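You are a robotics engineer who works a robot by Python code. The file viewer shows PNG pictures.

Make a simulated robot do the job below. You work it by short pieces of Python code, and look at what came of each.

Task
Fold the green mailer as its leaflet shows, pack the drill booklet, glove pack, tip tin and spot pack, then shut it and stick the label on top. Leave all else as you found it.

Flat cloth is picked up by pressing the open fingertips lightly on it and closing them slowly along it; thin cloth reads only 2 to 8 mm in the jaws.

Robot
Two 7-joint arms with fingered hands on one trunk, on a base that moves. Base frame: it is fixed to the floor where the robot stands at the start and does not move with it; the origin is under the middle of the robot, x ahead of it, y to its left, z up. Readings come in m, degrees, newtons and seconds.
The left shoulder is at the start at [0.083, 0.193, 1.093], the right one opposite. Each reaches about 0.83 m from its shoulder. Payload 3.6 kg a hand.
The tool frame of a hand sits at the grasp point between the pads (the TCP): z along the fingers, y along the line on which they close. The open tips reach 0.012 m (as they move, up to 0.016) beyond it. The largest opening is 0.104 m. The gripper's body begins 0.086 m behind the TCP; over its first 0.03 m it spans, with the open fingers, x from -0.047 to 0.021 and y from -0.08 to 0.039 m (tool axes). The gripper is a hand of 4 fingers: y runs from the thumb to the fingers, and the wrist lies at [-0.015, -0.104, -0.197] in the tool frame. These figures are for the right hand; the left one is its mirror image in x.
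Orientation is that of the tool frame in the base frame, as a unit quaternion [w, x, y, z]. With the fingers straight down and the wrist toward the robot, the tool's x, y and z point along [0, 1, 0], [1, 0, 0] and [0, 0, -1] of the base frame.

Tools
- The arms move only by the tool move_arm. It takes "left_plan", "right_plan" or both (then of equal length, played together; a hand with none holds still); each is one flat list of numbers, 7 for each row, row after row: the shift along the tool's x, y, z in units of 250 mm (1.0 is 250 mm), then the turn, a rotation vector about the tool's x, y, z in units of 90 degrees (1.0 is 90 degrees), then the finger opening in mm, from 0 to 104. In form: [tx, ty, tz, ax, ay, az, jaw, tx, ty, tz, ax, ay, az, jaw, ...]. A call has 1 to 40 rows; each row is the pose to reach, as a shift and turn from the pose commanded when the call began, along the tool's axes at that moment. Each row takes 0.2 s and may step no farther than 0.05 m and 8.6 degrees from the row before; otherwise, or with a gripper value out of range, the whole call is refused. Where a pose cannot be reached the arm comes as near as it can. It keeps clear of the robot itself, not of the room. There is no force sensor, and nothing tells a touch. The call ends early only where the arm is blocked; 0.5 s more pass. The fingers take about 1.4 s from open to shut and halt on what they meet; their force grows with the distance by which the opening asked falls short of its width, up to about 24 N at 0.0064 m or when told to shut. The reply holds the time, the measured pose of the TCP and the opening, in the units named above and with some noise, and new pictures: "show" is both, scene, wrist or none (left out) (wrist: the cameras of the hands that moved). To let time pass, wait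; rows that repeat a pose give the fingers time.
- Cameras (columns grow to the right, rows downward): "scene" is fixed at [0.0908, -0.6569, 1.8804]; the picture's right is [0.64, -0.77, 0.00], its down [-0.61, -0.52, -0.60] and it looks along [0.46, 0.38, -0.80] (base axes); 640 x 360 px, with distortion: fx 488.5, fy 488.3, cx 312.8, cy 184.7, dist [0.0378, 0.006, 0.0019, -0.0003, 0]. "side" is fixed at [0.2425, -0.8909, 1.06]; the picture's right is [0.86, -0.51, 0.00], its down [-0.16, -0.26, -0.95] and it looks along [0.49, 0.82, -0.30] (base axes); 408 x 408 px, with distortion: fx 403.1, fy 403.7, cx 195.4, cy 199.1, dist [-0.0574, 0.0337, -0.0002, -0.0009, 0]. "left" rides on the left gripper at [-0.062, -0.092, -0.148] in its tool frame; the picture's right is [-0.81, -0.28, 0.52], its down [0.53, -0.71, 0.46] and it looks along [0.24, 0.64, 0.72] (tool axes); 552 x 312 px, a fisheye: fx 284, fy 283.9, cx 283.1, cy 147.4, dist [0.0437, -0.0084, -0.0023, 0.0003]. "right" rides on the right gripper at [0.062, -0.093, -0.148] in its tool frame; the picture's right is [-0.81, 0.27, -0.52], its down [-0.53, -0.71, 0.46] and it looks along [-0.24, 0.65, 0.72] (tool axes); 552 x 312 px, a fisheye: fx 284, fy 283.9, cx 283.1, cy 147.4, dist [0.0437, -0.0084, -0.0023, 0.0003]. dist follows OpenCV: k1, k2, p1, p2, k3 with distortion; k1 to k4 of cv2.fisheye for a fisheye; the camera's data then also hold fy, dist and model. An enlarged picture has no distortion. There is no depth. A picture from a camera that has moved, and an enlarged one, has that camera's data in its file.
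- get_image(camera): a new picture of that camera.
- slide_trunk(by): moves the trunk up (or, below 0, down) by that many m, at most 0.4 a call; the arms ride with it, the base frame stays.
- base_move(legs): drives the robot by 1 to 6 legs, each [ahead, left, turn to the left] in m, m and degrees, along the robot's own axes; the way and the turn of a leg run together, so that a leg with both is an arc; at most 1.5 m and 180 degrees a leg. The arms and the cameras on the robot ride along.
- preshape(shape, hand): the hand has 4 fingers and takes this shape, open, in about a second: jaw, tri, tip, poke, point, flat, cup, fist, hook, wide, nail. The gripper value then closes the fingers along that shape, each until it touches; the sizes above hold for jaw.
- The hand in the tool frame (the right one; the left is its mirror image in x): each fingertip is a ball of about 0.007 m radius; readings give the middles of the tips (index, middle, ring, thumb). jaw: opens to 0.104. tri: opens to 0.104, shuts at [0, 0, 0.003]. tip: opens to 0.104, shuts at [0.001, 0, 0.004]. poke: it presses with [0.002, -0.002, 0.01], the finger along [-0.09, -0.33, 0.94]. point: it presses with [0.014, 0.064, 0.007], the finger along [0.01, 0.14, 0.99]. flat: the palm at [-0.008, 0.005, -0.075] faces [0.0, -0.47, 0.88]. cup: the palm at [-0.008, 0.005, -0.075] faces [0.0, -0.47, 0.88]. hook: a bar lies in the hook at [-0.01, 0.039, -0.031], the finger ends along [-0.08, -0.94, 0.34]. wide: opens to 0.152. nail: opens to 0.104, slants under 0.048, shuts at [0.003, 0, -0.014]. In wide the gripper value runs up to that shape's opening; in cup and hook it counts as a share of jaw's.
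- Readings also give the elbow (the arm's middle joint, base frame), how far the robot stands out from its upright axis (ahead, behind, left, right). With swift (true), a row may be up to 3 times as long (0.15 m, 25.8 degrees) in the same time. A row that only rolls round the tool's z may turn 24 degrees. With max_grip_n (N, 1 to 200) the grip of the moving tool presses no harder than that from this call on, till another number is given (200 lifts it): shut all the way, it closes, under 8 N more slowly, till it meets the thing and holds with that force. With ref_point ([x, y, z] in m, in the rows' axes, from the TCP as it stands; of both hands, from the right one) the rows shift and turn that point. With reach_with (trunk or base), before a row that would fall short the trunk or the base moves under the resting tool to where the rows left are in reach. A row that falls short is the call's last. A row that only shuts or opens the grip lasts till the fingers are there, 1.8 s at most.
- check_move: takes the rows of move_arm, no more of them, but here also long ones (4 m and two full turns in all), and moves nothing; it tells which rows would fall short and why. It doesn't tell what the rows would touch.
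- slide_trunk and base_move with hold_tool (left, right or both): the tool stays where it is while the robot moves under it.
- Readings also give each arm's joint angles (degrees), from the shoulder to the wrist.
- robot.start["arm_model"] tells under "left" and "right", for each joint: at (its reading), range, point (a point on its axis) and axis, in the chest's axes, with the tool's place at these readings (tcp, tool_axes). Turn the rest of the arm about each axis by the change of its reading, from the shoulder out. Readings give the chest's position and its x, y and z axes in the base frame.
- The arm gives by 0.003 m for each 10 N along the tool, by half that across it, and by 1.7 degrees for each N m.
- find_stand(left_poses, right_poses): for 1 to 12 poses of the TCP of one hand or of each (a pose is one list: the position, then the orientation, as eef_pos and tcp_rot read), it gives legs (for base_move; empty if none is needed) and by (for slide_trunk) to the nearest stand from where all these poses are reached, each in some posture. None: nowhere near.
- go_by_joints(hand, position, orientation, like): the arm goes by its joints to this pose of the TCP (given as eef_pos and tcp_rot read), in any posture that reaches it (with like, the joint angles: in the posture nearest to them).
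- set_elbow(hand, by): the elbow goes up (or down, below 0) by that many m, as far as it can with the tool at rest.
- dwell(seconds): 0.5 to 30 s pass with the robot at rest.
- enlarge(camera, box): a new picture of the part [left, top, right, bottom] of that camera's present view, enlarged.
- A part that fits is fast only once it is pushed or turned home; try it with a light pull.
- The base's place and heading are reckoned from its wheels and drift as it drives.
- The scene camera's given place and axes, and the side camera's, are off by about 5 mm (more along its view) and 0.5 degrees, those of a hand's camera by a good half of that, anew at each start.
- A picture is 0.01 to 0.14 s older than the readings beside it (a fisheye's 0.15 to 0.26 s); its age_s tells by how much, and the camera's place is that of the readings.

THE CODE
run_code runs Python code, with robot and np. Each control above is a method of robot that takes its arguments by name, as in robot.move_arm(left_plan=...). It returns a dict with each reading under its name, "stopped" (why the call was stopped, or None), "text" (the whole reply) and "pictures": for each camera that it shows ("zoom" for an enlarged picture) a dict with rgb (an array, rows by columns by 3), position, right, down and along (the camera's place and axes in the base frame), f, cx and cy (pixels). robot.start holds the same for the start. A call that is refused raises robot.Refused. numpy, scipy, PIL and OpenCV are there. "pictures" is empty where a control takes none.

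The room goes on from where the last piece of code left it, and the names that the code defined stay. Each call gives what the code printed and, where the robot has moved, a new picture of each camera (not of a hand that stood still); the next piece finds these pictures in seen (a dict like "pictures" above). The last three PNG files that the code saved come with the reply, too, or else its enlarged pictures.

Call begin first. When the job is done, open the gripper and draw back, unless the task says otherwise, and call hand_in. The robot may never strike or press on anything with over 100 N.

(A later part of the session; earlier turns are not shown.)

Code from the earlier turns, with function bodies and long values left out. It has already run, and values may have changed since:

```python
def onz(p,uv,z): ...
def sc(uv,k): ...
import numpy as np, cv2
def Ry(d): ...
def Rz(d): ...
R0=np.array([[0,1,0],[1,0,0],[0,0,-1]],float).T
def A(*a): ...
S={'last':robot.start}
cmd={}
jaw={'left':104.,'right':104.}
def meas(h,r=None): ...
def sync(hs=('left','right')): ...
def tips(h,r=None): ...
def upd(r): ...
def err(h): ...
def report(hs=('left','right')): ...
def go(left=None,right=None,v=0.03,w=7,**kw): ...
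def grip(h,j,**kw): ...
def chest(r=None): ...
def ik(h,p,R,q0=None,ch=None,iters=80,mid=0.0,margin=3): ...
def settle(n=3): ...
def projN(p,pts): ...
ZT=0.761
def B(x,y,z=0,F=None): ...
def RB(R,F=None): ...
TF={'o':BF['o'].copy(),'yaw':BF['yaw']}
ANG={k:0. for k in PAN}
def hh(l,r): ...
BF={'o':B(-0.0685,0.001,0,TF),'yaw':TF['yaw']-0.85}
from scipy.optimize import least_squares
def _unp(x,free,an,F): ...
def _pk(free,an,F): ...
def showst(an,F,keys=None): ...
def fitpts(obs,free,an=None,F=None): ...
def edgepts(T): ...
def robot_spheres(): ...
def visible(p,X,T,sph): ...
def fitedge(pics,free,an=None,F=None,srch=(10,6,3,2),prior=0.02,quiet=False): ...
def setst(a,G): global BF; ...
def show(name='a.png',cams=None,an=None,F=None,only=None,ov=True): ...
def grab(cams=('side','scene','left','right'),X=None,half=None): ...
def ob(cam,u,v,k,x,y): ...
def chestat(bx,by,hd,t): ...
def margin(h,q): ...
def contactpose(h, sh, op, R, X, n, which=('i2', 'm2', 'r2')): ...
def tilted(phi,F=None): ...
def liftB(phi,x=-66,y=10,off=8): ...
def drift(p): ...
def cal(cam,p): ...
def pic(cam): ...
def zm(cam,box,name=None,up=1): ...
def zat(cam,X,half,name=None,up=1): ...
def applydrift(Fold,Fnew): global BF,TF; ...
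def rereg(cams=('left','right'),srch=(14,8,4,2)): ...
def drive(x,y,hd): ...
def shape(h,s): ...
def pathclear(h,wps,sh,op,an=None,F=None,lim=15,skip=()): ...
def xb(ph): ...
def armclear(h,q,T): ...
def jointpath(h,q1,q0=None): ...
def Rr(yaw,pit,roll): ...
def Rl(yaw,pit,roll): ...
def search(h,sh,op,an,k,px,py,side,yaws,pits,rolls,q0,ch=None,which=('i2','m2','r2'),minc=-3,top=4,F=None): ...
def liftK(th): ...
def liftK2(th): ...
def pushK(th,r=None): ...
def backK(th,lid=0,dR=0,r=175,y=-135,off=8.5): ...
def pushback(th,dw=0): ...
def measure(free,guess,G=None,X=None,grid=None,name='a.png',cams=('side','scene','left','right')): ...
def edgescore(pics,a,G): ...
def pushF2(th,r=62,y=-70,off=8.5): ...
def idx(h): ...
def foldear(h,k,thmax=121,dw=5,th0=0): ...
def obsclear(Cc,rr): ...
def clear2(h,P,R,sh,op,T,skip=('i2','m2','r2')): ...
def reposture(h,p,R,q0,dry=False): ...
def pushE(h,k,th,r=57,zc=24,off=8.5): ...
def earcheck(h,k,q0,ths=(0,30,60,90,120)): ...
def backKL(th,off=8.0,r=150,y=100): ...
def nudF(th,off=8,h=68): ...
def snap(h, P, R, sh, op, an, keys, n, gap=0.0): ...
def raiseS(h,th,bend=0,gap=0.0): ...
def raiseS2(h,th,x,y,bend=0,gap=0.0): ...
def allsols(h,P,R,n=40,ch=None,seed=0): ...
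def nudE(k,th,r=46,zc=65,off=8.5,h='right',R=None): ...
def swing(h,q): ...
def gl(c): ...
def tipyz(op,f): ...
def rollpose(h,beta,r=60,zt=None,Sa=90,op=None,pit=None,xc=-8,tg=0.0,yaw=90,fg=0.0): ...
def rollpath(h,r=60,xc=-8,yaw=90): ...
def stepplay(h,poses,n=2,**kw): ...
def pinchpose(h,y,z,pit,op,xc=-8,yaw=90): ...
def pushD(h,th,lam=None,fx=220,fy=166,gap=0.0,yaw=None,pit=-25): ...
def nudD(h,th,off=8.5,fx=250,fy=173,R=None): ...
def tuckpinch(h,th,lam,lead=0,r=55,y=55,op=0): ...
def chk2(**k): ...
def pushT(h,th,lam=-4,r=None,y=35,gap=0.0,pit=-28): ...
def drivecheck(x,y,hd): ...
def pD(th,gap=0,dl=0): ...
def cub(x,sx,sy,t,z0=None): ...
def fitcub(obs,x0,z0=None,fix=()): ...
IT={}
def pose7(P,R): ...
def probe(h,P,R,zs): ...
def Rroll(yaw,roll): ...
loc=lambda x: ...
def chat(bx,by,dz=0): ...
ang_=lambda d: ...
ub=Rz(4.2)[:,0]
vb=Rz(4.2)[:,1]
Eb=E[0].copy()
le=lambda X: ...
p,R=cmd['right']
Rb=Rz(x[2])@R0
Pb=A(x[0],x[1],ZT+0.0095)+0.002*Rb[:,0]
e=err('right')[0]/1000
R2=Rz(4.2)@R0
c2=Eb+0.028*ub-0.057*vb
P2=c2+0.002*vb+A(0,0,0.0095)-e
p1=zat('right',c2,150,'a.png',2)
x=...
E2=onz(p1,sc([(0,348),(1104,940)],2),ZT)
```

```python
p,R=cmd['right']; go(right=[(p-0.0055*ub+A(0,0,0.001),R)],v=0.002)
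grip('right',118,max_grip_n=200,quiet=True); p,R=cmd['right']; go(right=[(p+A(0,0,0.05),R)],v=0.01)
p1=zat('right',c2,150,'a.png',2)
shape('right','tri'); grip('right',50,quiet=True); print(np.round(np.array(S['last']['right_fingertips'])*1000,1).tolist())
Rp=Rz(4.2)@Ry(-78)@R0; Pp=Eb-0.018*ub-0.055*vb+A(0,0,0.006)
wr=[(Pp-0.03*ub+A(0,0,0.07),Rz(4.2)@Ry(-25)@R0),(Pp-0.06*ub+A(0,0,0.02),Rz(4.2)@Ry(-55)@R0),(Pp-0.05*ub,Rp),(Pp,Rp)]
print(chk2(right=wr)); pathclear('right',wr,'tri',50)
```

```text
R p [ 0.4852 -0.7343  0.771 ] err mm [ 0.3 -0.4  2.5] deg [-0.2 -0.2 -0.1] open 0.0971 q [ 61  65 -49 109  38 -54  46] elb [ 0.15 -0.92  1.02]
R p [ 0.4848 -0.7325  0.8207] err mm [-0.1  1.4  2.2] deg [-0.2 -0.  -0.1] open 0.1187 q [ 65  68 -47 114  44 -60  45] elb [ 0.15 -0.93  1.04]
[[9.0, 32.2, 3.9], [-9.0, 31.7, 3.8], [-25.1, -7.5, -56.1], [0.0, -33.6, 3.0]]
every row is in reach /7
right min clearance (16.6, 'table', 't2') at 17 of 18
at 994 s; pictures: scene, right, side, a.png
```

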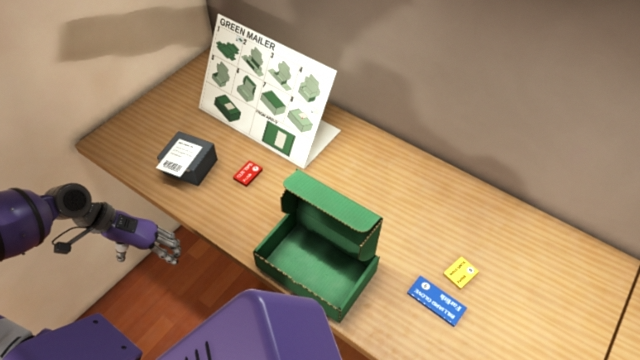

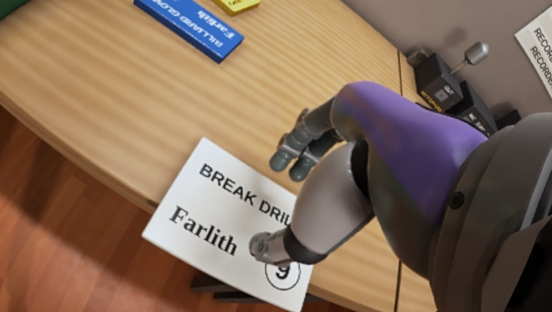

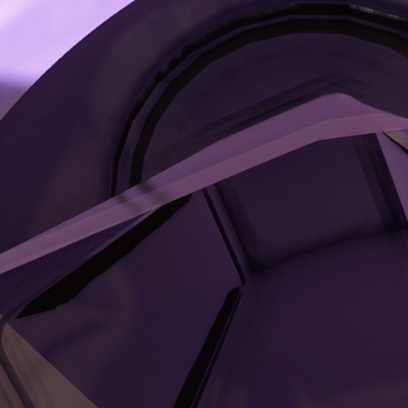

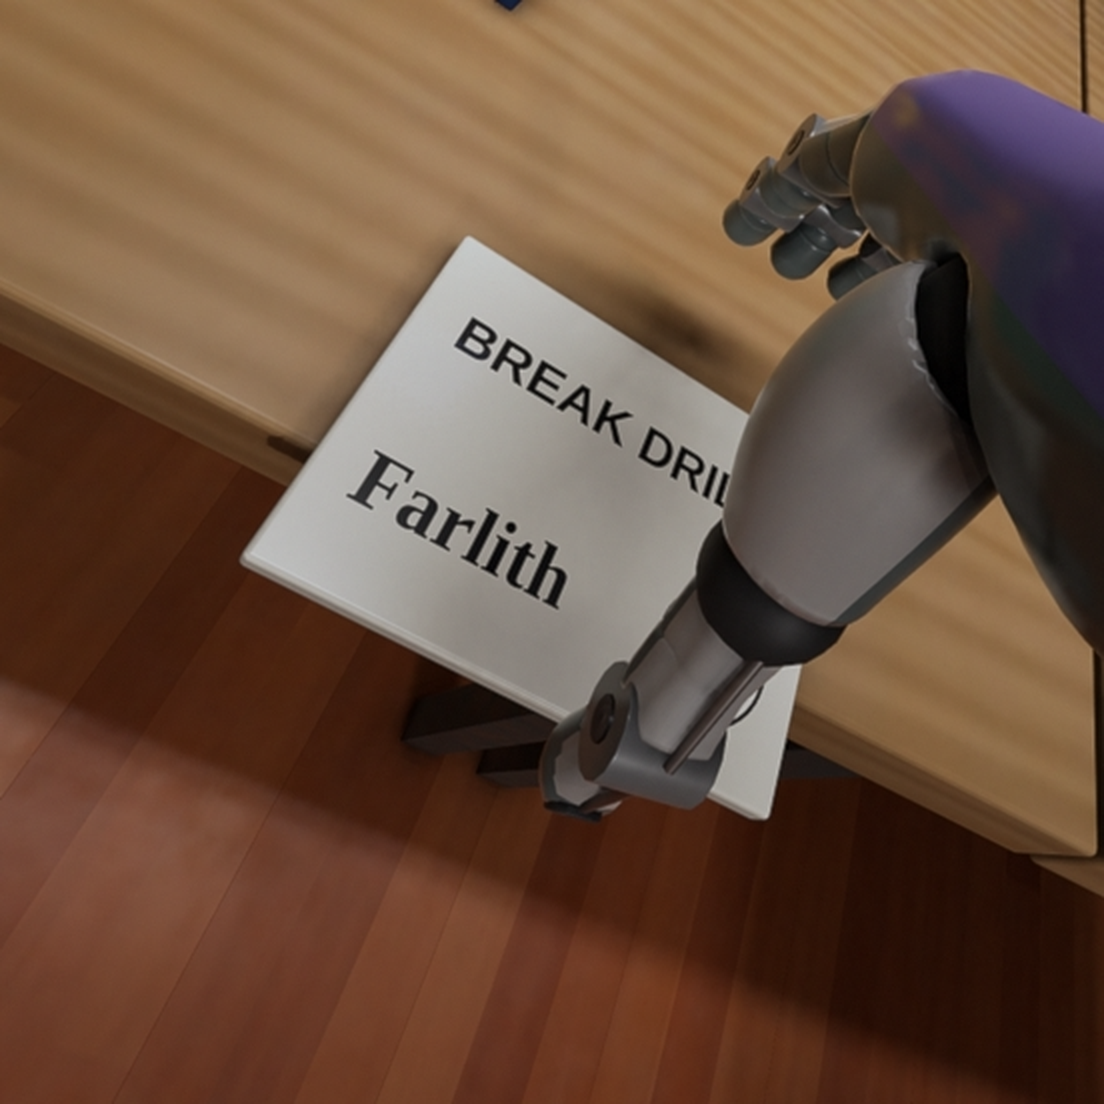

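```python
x=fitcub([(p1,2,(468,235),(1,1,1)),(p1,2,(242,555),(-1,1,1)),(p1,2,(771,817),(-1,-1,1))],[0.48,-0.74,4,0.098,0.138,0.008],fix=(5,)); IT['book']=x
print('centre',le(cub(x,0,0,0)),'corners',[le(cub(x,a_,b_,0))[:2].tolist() for a_,b_ in((-1,1),(-1,-1),(1,-1),(1,1))])
Rp=Rz(x[2])@Ry(-78)@R0; Pp=cub(x,-1,0,0)+0.012*ub+A(0,0,0.006)
wr=[(Pp-0.03*ub+A(0,0,0.07),Rz(4.2)@Ry(-25)@R0),(Pp-0.06*ub+A(0,0,0.02),Rz(4.2)@Ry(-55)@R0),(Pp-0.045*ub,Rp)]
go(right=wr,v=0.02,w=6); go(right=[(Pp,Rp)],v=0.006); print(le(tips('right')).tolist())
p1=zat('right',Pp,100,'a.png',2)
```

```text
[ 0.485  -0.7387] yaw 3.1 [100.4 141.8   8. ] res mm [0.3 0.3 0.2]
centre [ 22.5 -57.4   0. ] corners [[-26.3, 14.5], [-29.1, -127.3], [71.3, -129.3], [74.1, 12.5]]
R p [ 0.4003 -0.7438  0.7693] err mm [-1.7  0.   2.3] deg [ 0.1 -0.2 -0.2] open 0.0501 q [  29   55  -61   89 -105  -84  150] elb [ 0.06 -0.89  0.94]
R p [ 0.4481 -0.7412  0.7703] err mm [ 1.2 -0.7  3.3] deg [ 0.1 -0.1 -0.2] open 0.0501 q [  34   52  -60   84 -104  -79  152] elb [ 0.08 -0.88  0.93]
[[-3.8, -48.5, 40.0], [-4.5, -66.5, 39.5], [-70.5, -81.0, 13.6], [-18.5, -57.1, -24.2]]
at 999 s; pictures: scene, right, side, a.png
```

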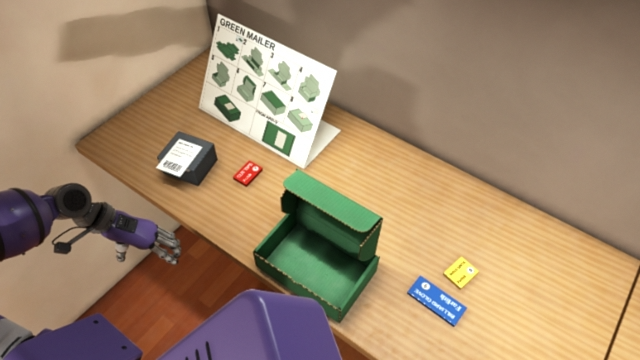

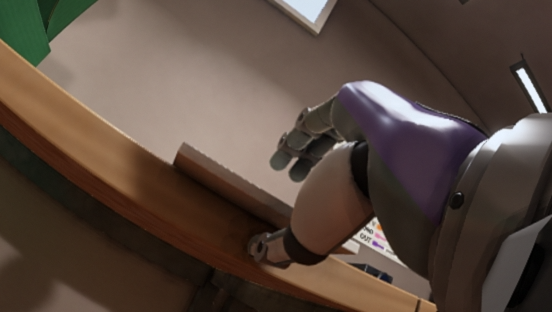

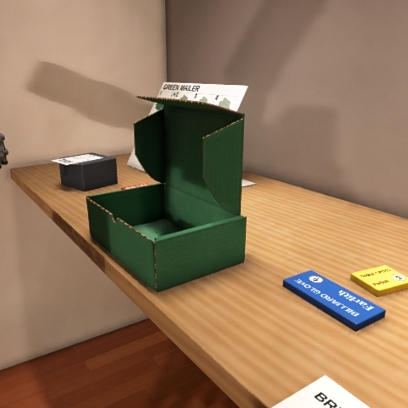

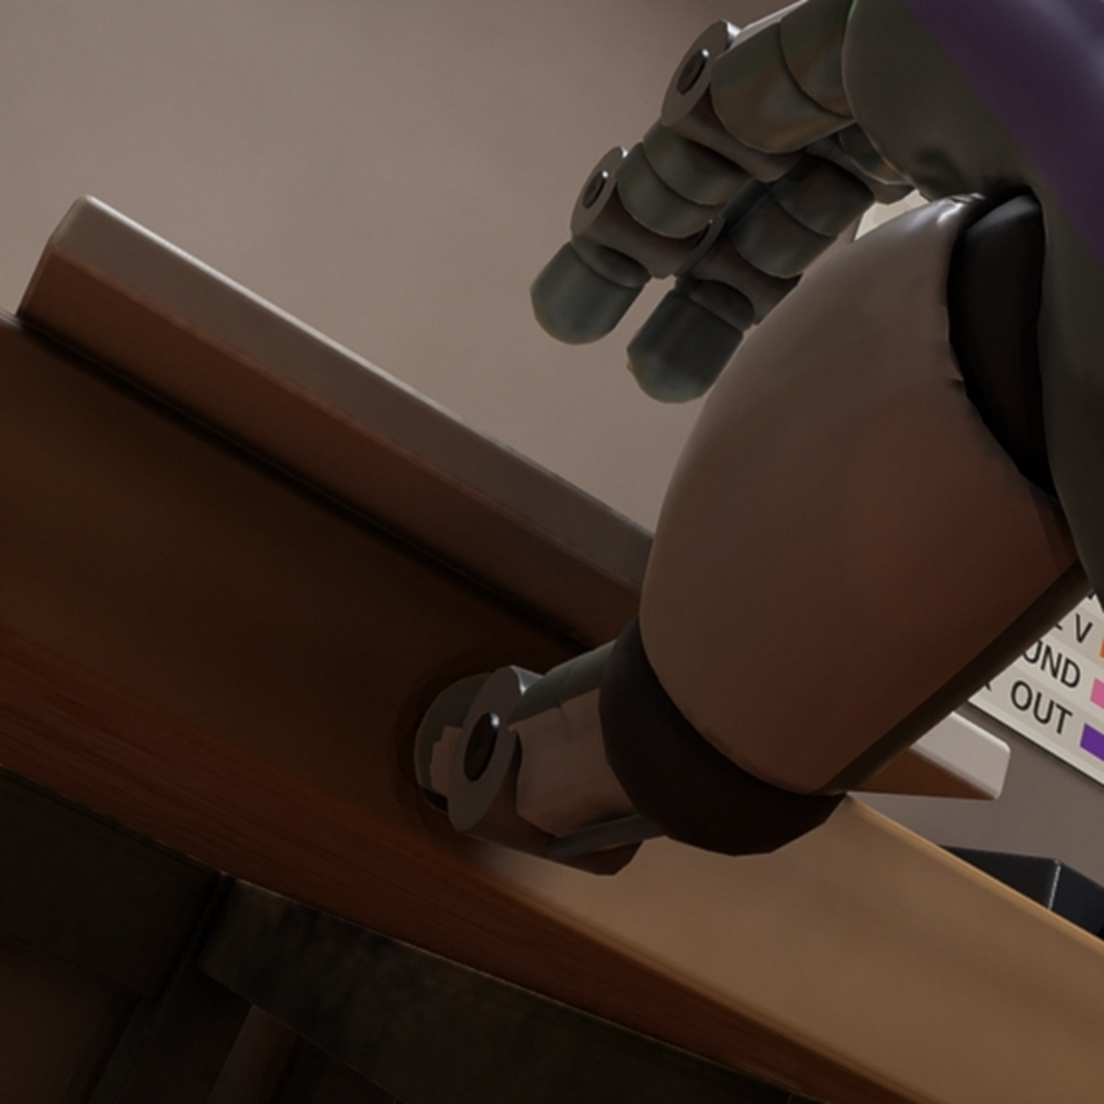

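```python
Pq=Pp+A(0,0,-0.0025)
go(right=[(Pq,Rp)],v=0.002,quiet=True); grip('right',0,max_grip_n=18); settle(1); print(le(tips('right')).tolist())
go(right=[(Pq+A(0,0,0.012),Rp),(Pq+A(0,0,0.04)+0.03*ub,Rp)],v=0.004); settle(2); print(le(tips('right')).tolist())
p1=zat('right',meas('right')[0]+0.02*ub,150,'a.png',2)
```

```text
R p [ 0.4468 -0.7406  0.7676] err mm [-0.1 -0.1  3.1] deg [ 0.1 -0.1 -0.2] open 0.0001 q [  34   52  -60   84 -104  -79  152] elb [ 0.08 -0.88  0.93]
[[-9.3, -45.3, 10.6], [-11.7, -67.4, 12.0], [-76.8, -80.5, 12.3], [-14.5, -55.7, -5.5]]
R p [ 0.4762 -0.7384  0.8051] err mm [-0.6 -0.1  0.6] deg [ 0.1  0.1 -0.2] open 0.001 q [  37   55  -57   90 -100  -73  149] elb [ 0.09 -0.89  0.94]
[[20.4, -48.9, 49.7], [18.7, -66.3, 50.8], [-52.5, -79.4, 55.0], [13.8, -55.7, 33.0]]
at 1007 s; pictures: scene, right, side, a.png
```

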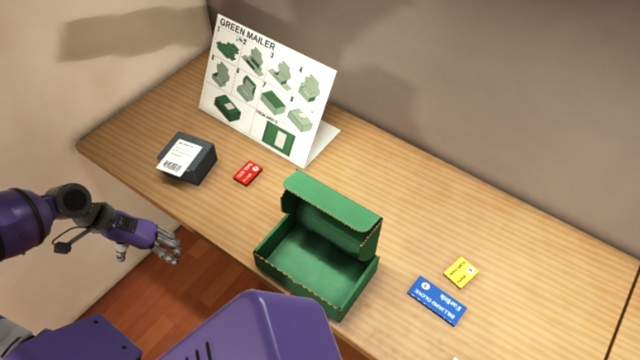

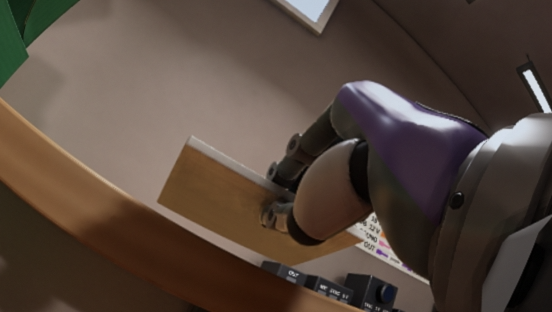

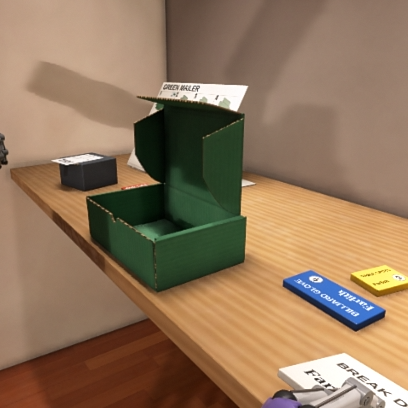

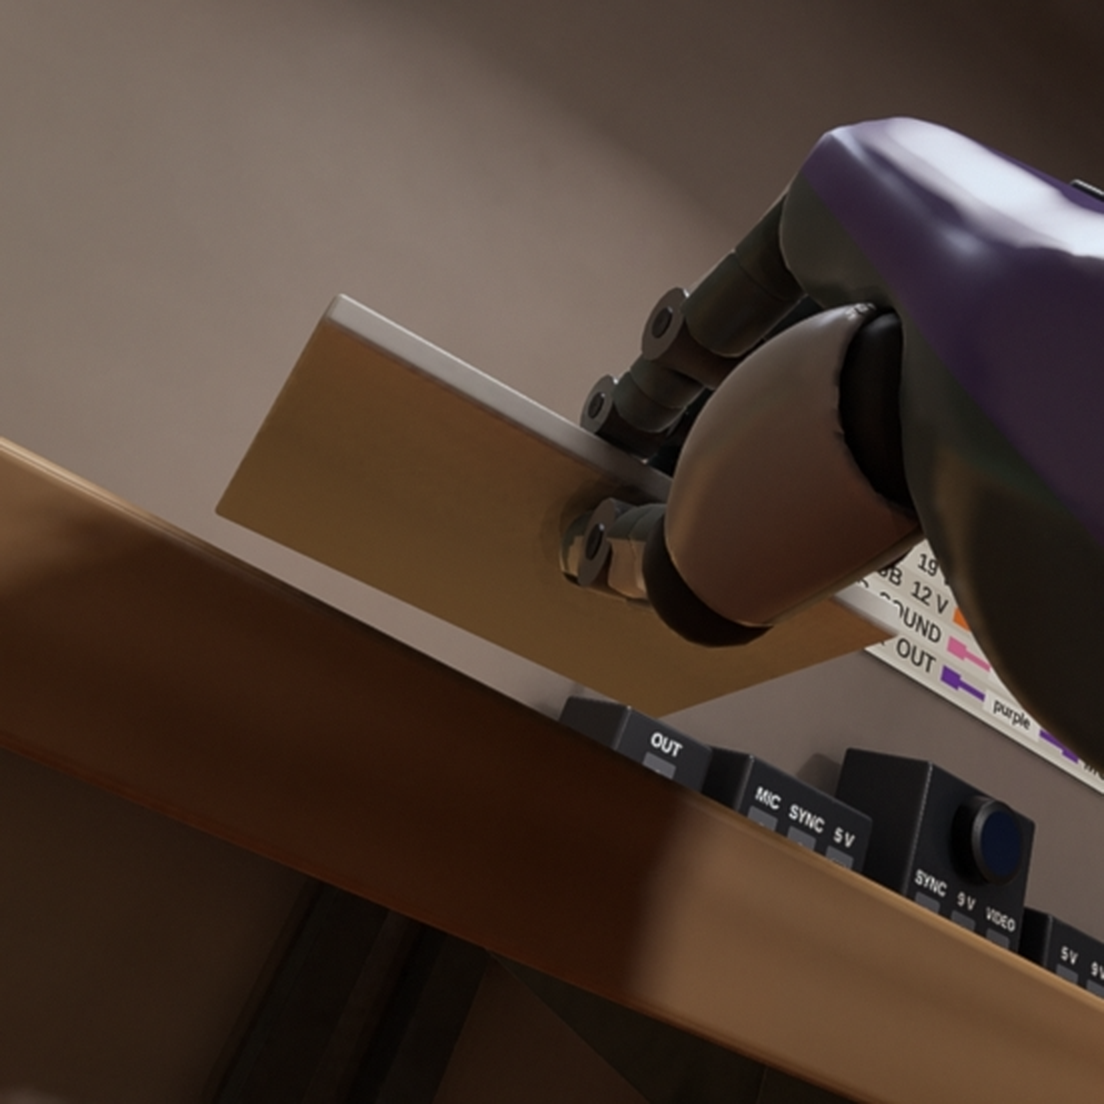

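```python
import inspect
print(ANG,BF,TF)
from PIL import Image
for c in ['scene','side','right']:
    Image.fromarray(robot.get_image(camera=c)['pictures'][c]['rgb']).resize((1280,720) if c=='scene' else ((816,816) if c=='side' else (1104,624))).save(c+'_now.png')
```

```text
{'base': 0.0, 'F': np.float64(89.41798056039678), 'K': 89.5, 'lid': 0.5, 'tuck': np.float64(78.60150771697812), 'eFL': 90, 'eKL': 90, 'dL': np.float64(97.1879617329673), 'SL': np.float64(89.66952904494971), 'PL': np.float64(90.10062733264631), 'IL': np.float64(90.10062733264631), 'eFR': 90, 'eKR': 90, 'dR': np.float64(99.29380426468718), 'SR': 90, 'PR': 90, 'IR': 90} {'o': array([ 0.5244, -0.2883,  0.761 ]), 'yaw': np.float64(4.96976278974333), 'tilt': array([[1., 0., 0.],
       [0., 1., 0.],
       [0., 0., 1.]])} {'o': array([ 0.5918, -0.2891,  0.761 ]), 'yaw': np.float64(4.451403899277898)}
at 1007 s; pictures: scene_now.png, side_now.png, right_now.png
```

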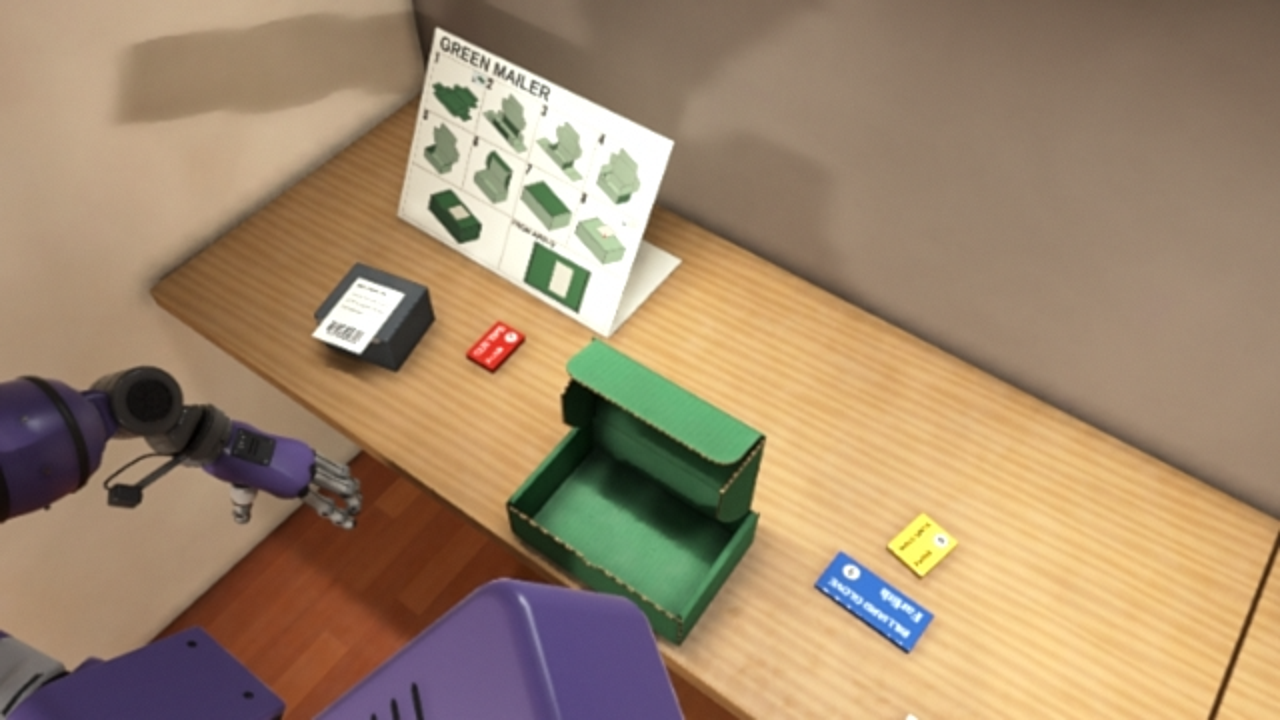

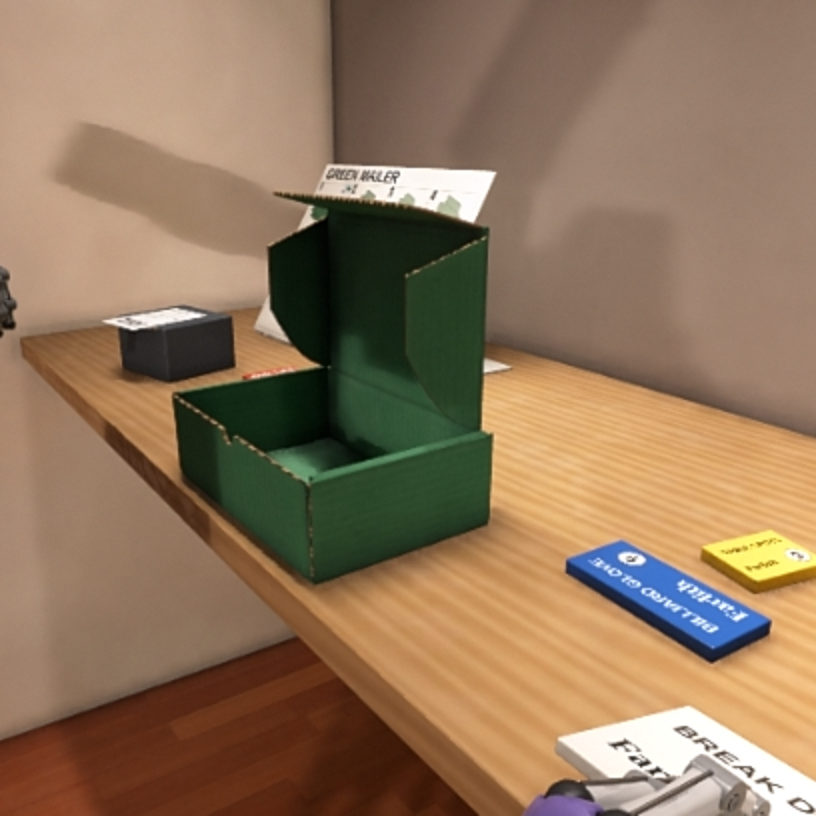

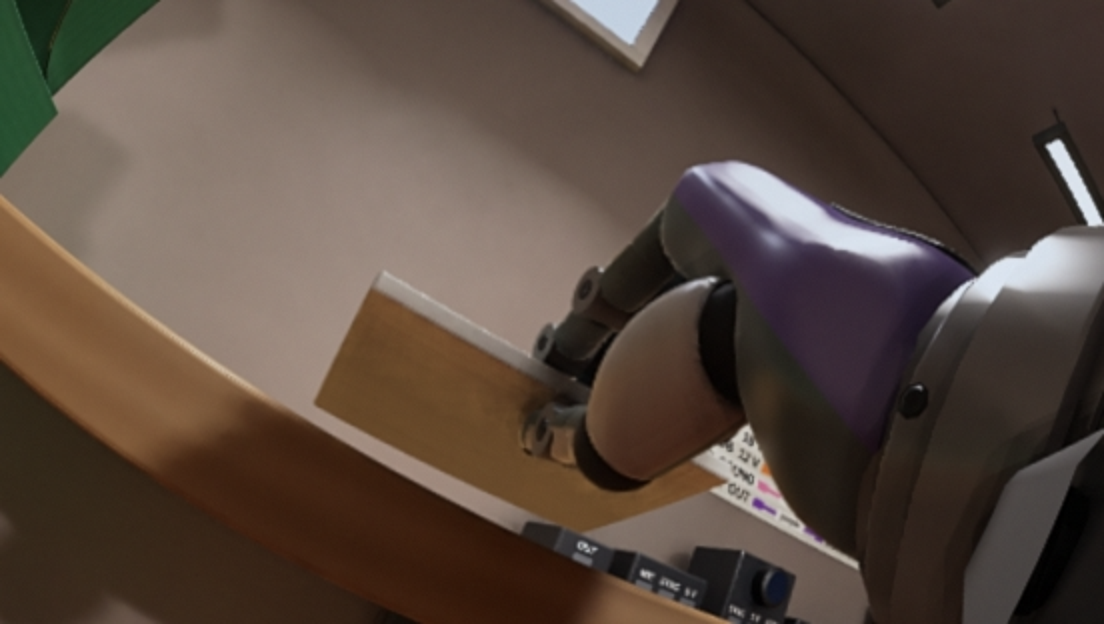

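```python
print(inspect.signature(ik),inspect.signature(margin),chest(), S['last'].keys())
P,R=meas('right')
print(chk2(right=[(P+A(0,0,0.07),Rz(3.1)@Ry(-70)@R0,None)]))
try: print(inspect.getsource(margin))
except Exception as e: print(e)
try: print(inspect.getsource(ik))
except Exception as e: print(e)
print(jaw,cmd)
```

```text
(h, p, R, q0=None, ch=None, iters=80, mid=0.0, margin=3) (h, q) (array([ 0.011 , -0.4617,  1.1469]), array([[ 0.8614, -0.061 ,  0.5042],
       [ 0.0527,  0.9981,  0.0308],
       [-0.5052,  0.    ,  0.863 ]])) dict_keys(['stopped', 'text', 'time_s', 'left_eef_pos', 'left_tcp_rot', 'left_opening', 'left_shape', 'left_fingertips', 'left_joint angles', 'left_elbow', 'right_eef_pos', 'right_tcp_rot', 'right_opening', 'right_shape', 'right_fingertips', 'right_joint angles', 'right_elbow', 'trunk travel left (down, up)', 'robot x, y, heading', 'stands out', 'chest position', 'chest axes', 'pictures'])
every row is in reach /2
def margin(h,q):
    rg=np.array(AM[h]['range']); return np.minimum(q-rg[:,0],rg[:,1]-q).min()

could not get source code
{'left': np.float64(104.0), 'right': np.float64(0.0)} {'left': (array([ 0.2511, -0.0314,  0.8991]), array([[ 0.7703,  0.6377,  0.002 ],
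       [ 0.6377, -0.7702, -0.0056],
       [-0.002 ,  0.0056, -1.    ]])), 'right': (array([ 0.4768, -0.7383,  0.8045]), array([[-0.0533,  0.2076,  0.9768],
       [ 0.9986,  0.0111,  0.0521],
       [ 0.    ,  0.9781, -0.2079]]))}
at 1007 s; pictures: scene, side
```

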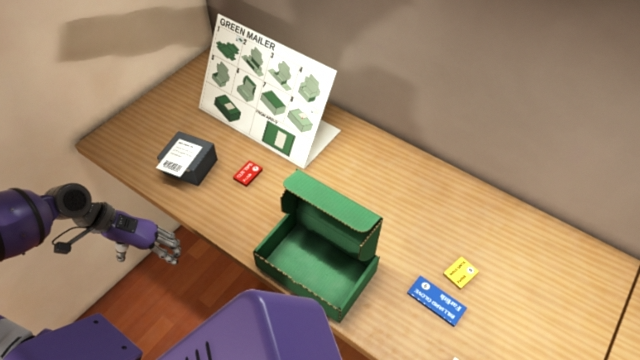

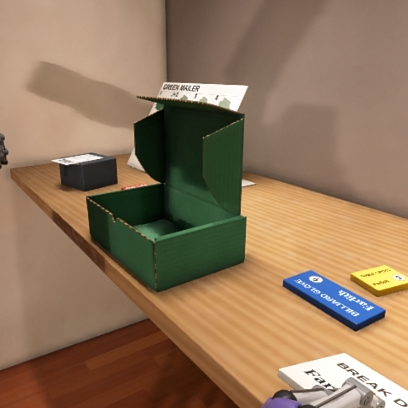

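```python
print(robot.start['chest position'],robot.start['chest axes'],robot.start['trunk travel left (down, up)'])
P,R=cmd['right'][:2]
wp=[(P+A(0,0,0.05),Rz(3.1)@Ry(-70)@R0,None),(P+A(0.02,0.03,0.13),Rz(3.1)@Ry(-45)@R0,None)]
print(chk2(right=wp))
go(right=wp,v=0.015,w=4)
print(S['last']['right_joint angles'],S['last']['right_opening'],S['last']['chest position'])
```

```text
[0.066, 0.0003, 1.1036] [[0.8382, 0.0, -0.5453], [0.0, 1.0, 0.0], [0.5453, 0.0, 0.8382]] [-0.324, 0.212]
every row is in reach /3
R p [ 0.4981 -0.7098  0.9353] err mm [ 1.3 -1.5  0.8] deg [ 0.1 -0.1 -0.1] open 0.001 q [ 49  79 -45 133 -24 -51  98] elb [ 0.1  -0.95  1.07]
[49.0, 78.7, -44.9, 133.0, -24.3, -51.2, 97.7] 0.001 [0.0109, -0.4618, 1.1469]
at 1009 s; pictures: scene, right, side
```

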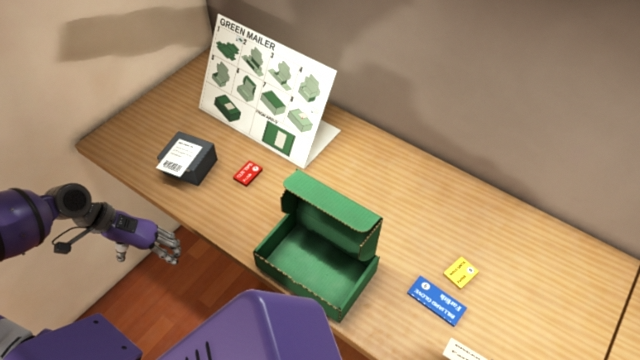

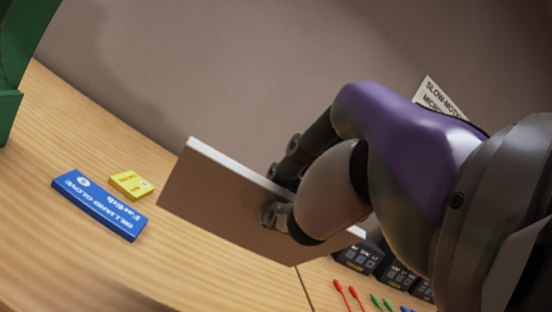

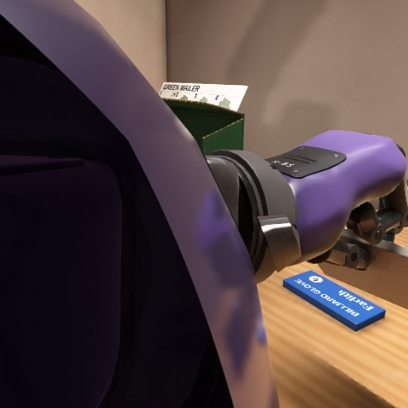

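```python
poses_r=[(B(-0.06,-0.03,0.18),RB(Ry(-40)@R0)),(B(0.036,-0.035,0.073),RB(Ry(-30)@R0)),(B(0.0,-0.035,0.03),RB(Ry(-15)@R0)),(A(0.645,-0.567,ZT+0.011),Rz(5)@R0),(A(0.747,-0.57,ZT+0.011),Rz(-8)@R0),(B(0,-0.035,0.02),RB(R0)),(B(-0.04,-0.035,0.13),RB(R0))]
poses_l=[(A(0.63,0.055,ZT+0.011),Rz(-80)@R0),(B(0,0.06,0.012),RB(R0)),(B(-0.04,0.04,0.13),RB(R0))]
ql=np.array(S['last']['left_joint angles']); qr=np.array(S['last']['right_joint angles']); print(ql,qr)
for bx,by,dz in [(0.0,-0.2,0),(0.04,-0.2,0),(0.0,-0.2,0.08),(0.04,-0.2,0.08),(0.08,-0.2,0.08),(0.04,-0.26,0.08),(0.04,-0.2,0.14)]:
    ch=chat(bx,by,dz); out=[]
    for h,ps,q0 in(('right',poses_r,qr),('left',poses_l,ql)):
        for P,R in ps:
            q,e=ik(h,P,R,q0,ch,mid=0.3); out.append('%d'%margin(h,q) if e<1e-3 else 'X%.0f'%(e*1000))
    print(bx,by,dz,out)
```

```text
[ 79.4 113.2 -71.  114.2 135.8 -48.5 -73.5] [ 49.   78.7 -44.9 133.  -24.3 -51.2  97.7]
0.0 -0.2 0 ['X44', '22', '22', '67', 'X8', '30', '13', 'X10', '25', '22']
0.04 -0.2 0 ['X74', '15', '15', '62', '45', '21', '5', '36', '19', '21']
0.0 -0.2 0.08 ['4', '34', '34', '53', 'X57', '40', '18', 'X36', '30', '18']
0.04 -0.2 0.08 ['X17', '27', '27', '67', '18', '32', '10', '9', '31', '12']
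0.08 -0.2 0.08 ['X35', '21', '21', '63', '48', '24', '3', '43', '27', '8']
0.04 -0.26 0.08 ['X3', '30', '30', '66', '36', '34', '13', 'X21', '33', '14']
0.04 -0.2 0.14 ['9', '38', '38', '54', 'X28', '42', '17', 'X29', '30', '17']
at 1009 s; pictures: none, as the robot has not moved
```

```python
r=upd(robot.slide_trunk(by=0.09)); print(r['stopped']); settle(1); sync(); report(['left','right'])
c=drivecheck(-0.01,-0.20,4.5)
print(meas('left')[0],meas('right')[0])
```

```text
None
L p [ 0.2492 -0.0318  0.9902] err mm [0. 0. 0.] deg [0. 0. 0.] open 0.099 q [ 72 108 -70 111 132 -50 -70] elb [-0.08  0.03  1.29]
R p [ 0.4971 -0.7092  1.0252] err mm [0. 0. 0.] deg [0. 0. 0.] open 0.0006 q [ 21  58 -14 128 -12 -43  67] elb [ 0.06 -0.91  1.06]
drive clearance (33.4, 'tuck', 'i2', 'right')
[ 0.2492 -0.0318  0.9902] [ 0.4971 -0.7092  1.0252]
at 1012 s; pictures: scene, right, left, side
```

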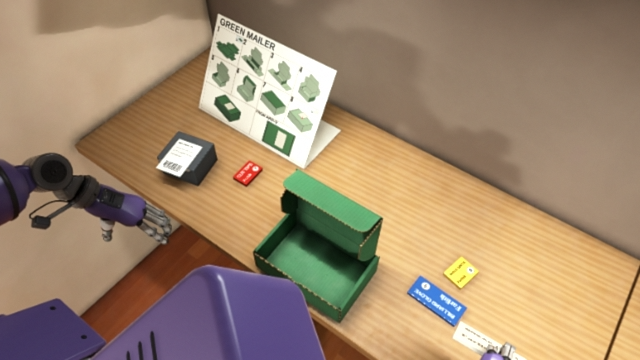

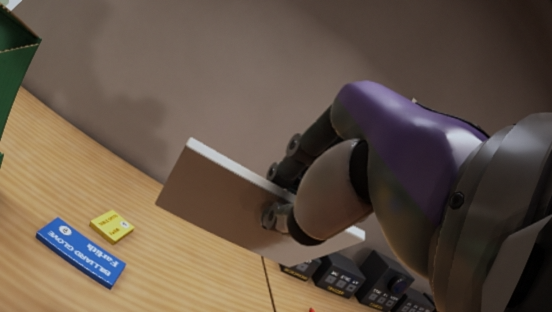

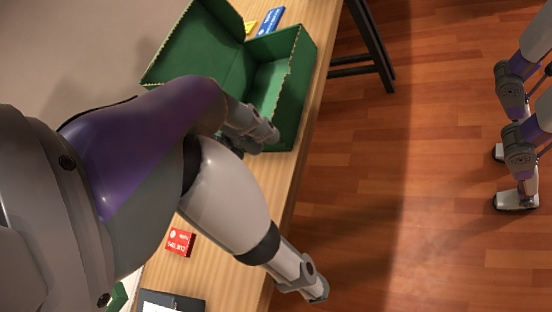

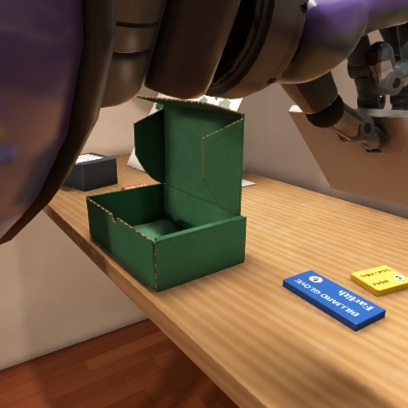

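```python
go(right=[(A(0.49,-0.79,1.02),Rz(3.1)@Ry(-40)@R0,None)],v=0.02,w=4)
c=drivecheck(-0.01,-0.20,4.5)
if c>80: drive(-0.01,-0.20,4.5)
report(['left','right'])
```

```text
R p [ 0.4888 -0.7884  1.0237] err mm [-1.2  1.6  3.7] deg [-0.3 -0.1  0.1] open 0.0 q [  2  71   5 124  -2 -32  73] elb [ 0.03 -0.95  1.13]
drive clearance (110.0, 'tuck', 'i2', 'right')
None [-0.0159, -0.2012, 4.2]
L p [0.2785 0.2389 0.9902] err mm [0. 0. 0.] deg [0. 0. 0.] open 0.099 q [ 72 108 -70 111 132 -50 -70] elb [-0.05  0.3   1.29]
R p [ 0.5277 -0.5135  1.0237] err mm [0. 0. 0.] deg [0. 0. 0.] open 0.0002 q [  2  71   5 124  -3 -32  73] elb [ 0.07 -0.68  1.13]
at 1017 s; pictures: scene, right, left, side
```

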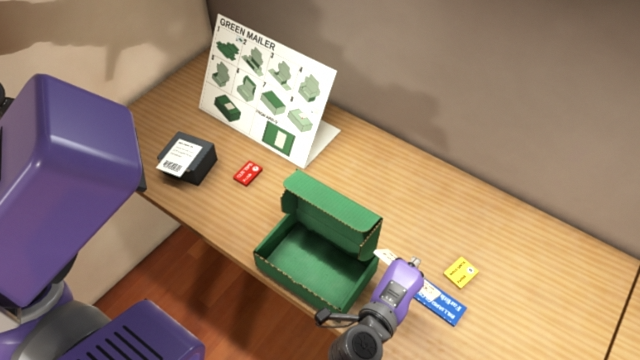

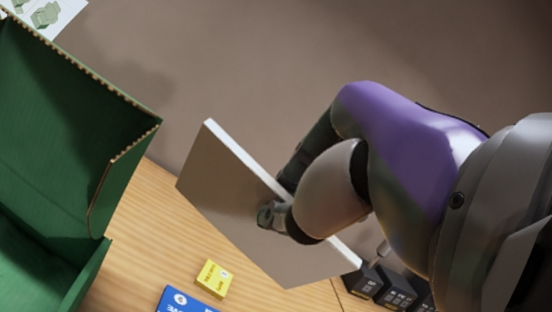

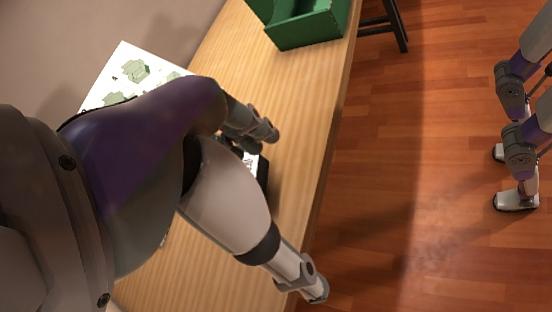

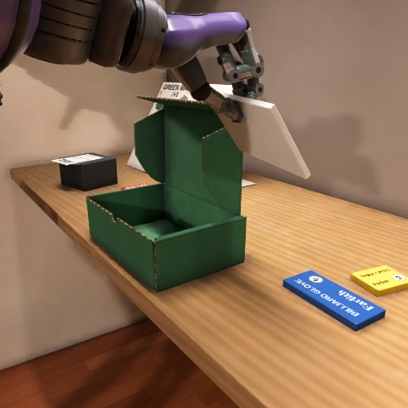

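```python
pw=zm('right',[140,90,400,310],'w.png',1)
ps=zm('side',[190,50,340,200],'s.png',1)
pc=zm('scene',[350,230,470,320],'c.png',1)
print(pw['rgb'].shape,ps['rgb'].shape,pc['rgb'].shape)
P,R=meas('right'); print(np.round((tips('right')-P)@R*1000,1), S['last']['right_opening'])
```

```text
(552, 552, 3) (408, 408, 3) (358, 640, 3)
[[  8.8   3.9   4.2]
 [ -8.7   6.4   3.6]
 [-24.9  -3.6 -66.4]
 [ -0.7 -13.4   3.1]] 0.0002
at 1017 s; pictures: w.png, s.png, c.png
```

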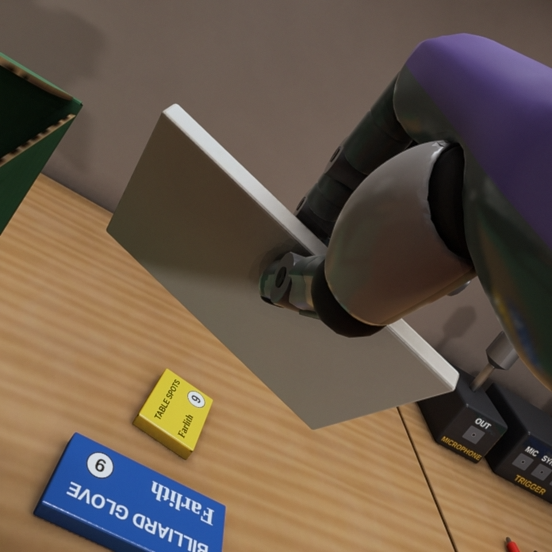

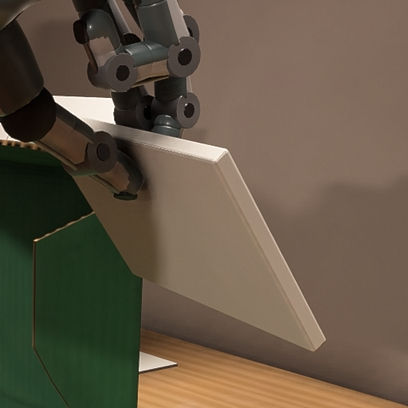

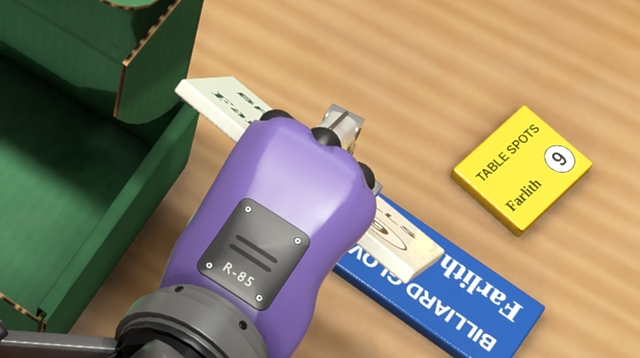

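```python
from scipy.spatial.transform import Rotation as Rot
def bookfit(obs,P,R,x0=None,dims=(0.139,0.099)):
    # booklet frame: a along long edge (tool x, + = left), b thickness (tool y), c depth (tool z); origin: middle of near-bottom edge
    def cor(v,s,t,f): return P+R@(v[:3]+Rot.from_rotvec(v[3:6]).as_matrix()@A(s*dims[0]/2,t*v[6],f*dims[1]))
    f=lambda v:np.concatenate([(projN(p,cor(v,*c)[None])[0]-np.array(uv))*np.linalg.norm(P-p['position'])/p['f']*1000 for p,uv,c in obs]+[[(v[6]-0.006)*300]])
    s=least_squares(f,x0 if x0 is not None else [0,-0.004,-0.017,0,0,0,0.006],x_scale=[1e-3]*3+[0.02]*3+[1e-3]); v=s.x
    print('o',np.round(v[:3]*1000,1),'rot',np.round(np.degrees(v[3:6]),1),'H',round(v[6]*1000,1),'res',np.round(np.linalg.norm(s.fun[:-1].reshape(-1,2),axis=1),1)); return v
ow=[(pw,(163,110),(1,0,0)),(pw,(175,103),(1,1,0)),(pw,(106,231),(1,0,1)),(pw,(313,429),(-1,0,1)),(pw,(454,391),(-1,0,0)),(pw,(459,376),(-1,1,0))]
os_=[(ps,(217,162),(-1,0,0)),(ps,(228,150),(-1,1,0)),(ps,(314,351),(-1,0,1)),(ps,(325,340),(-1,1,1)),(ps,(134,273),(1,0,1))]
vb=bookfit(ow,P,R); vb2=bookfit(os_,P,R)
rereg(('left','right')); show('a.png')
print(BF)
```

```text
o [  1.6  -5.4 -13.7] rot [ 2.4 -4.  17.9] H 6.1 res [0.3 0.1 0.5 0.3 0.2 0.1]
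o [13.3 -1.4 -8. ] rot [ 3.4 -1.6  8.6] H 6.4 res [0.4 0.4 0.2 0.2 0. ]
n [325, 274] med res mm 0.57 weak: []
box in table frame [-67.1   6.5   0. ] yaw 0.4 {} {'F': 89.4, 'K': 89.5, 'lid': 0.5, 'tuck': 78.6, 'eFL': 90.0, 'eKL': 90.0, 'dL': 97.2, 'SL': 89.7, 'PL': 90.1, 'IL': 90.1, 'eFR': 90.0, 'eKR': 90.0, 'dR': 99.3, 'SR': 90.0, 'PR': 90.0, 'IR': 90.0}
n [144, 94] med res mm 1.08 weak: []
box in table frame [-66.4   0.9   0. ] yaw 0.6 {} {'F': 89.4, 'K': 89.5, 'lid': 0.5, 'tuck': 78.6, 'eFL': 90.0, 'eKL': 90.0, 'dL': 97.2, 'SL': 89.7, 'PL': 90.1, 'IL': 90.1, 'eFR': 90.0, 'eKR': 90.0, 'dR': 99.3, 'SR': 90.0, 'PR': 90.0, 'IR': 90.0}
drift step [ 1.1 -5.5  0. ] 0.21
{'o': array([ 0.5255, -0.2938,  0.761 ]), 'yaw': np.float64(5.183174504725485), 'tilt': array([[1., 0., 0.],
       [0., 1., 0.],
       [0., 0., 1.]])}
at 1017 s; pictures: a.png
```

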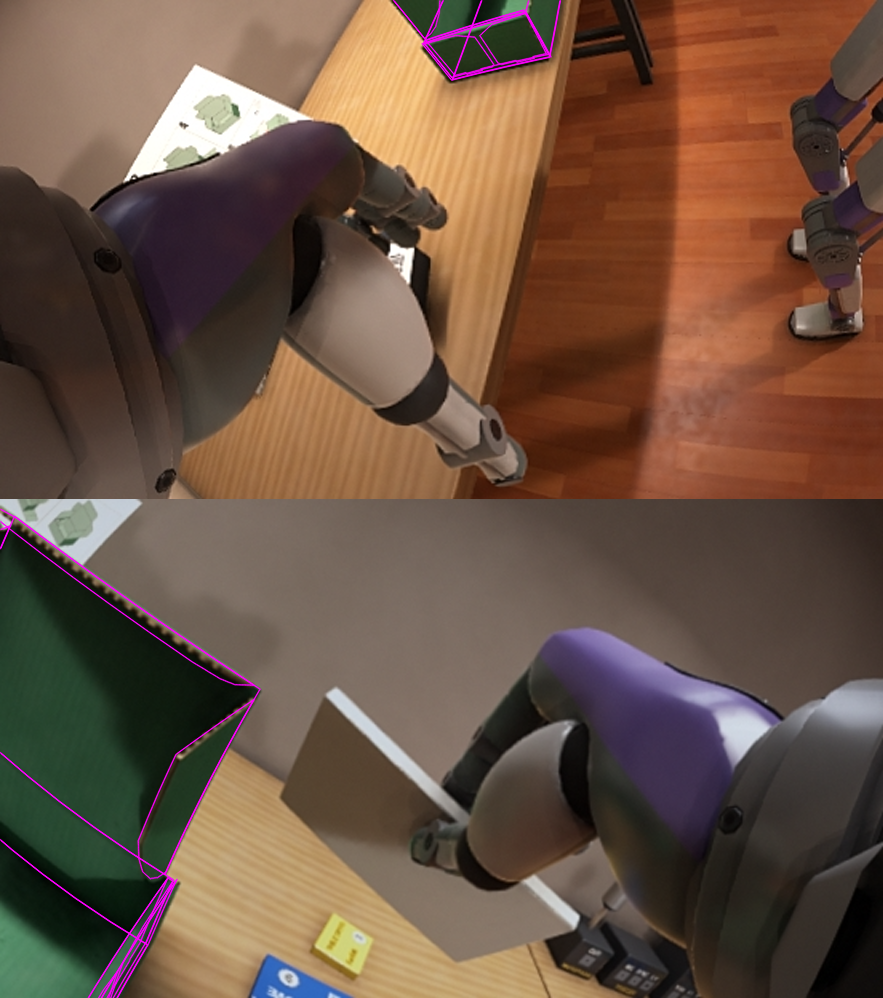

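```python
pw=zm('right',[140,90,400,310],'w.png',2)
ps=zm('side',[190,50,340,200],'s.png',2)
pc=zm('scene',[350,230,470,320],'c.png',2)
P,R=meas('right')
oc=[(pc,(186,80),(1,1,0)),(pc,(175,89),(1,0,0)),(pc,(233,77),(1,1,1)),(pc,(443,253),(-1,1,1)),(pc,(414,272),(-1,1,0)),(pc,(408,282),(-1,0,0))]
ow=[(pw,)+o[1:] for o in ow]; os_=[(ps,)+o[1:] for o in os_]
bookfit(oc,P,R); bookfit(os_+oc,P,R); vb=bookfit(ow+os_+oc,P,R)
print(np.round((tips('right')-P)@R*1000,1), S['last']['right_opening'])
```

```text
o [ 1.3 -4.  -7.3] rot [ 3.6 -1.2  7.8] H 6.1 res [0.7 1.  0.5 0.4 0.4 0.7]
o [  1.3  -3.6 -11.7] rot [ 3.4 -1.2  8.3] H 6.2 res [1.2 1.3 1.4 1.4 0.7 1.5 0.5 0.9 0.3 1.1 2. ]
o [ -1.5  -4.5 -14.5] rot [ 2.9 -0.1 10.7] H 6.7 res [3.4 2.3 6.3 7.3 7.4 7.7 1.4 1.1 1.9 1.9 4.  2.1 3.  2.6 2.9 6.  6.5]
[[  8.8   3.9   4.2]
 [ -8.7   6.4   3.6]
 [-24.9  -3.6 -66.4]
 [ -0.7 -13.4   3.1]] 0.0002
at 1017 s; pictures: w.png, s.png, c.png
```

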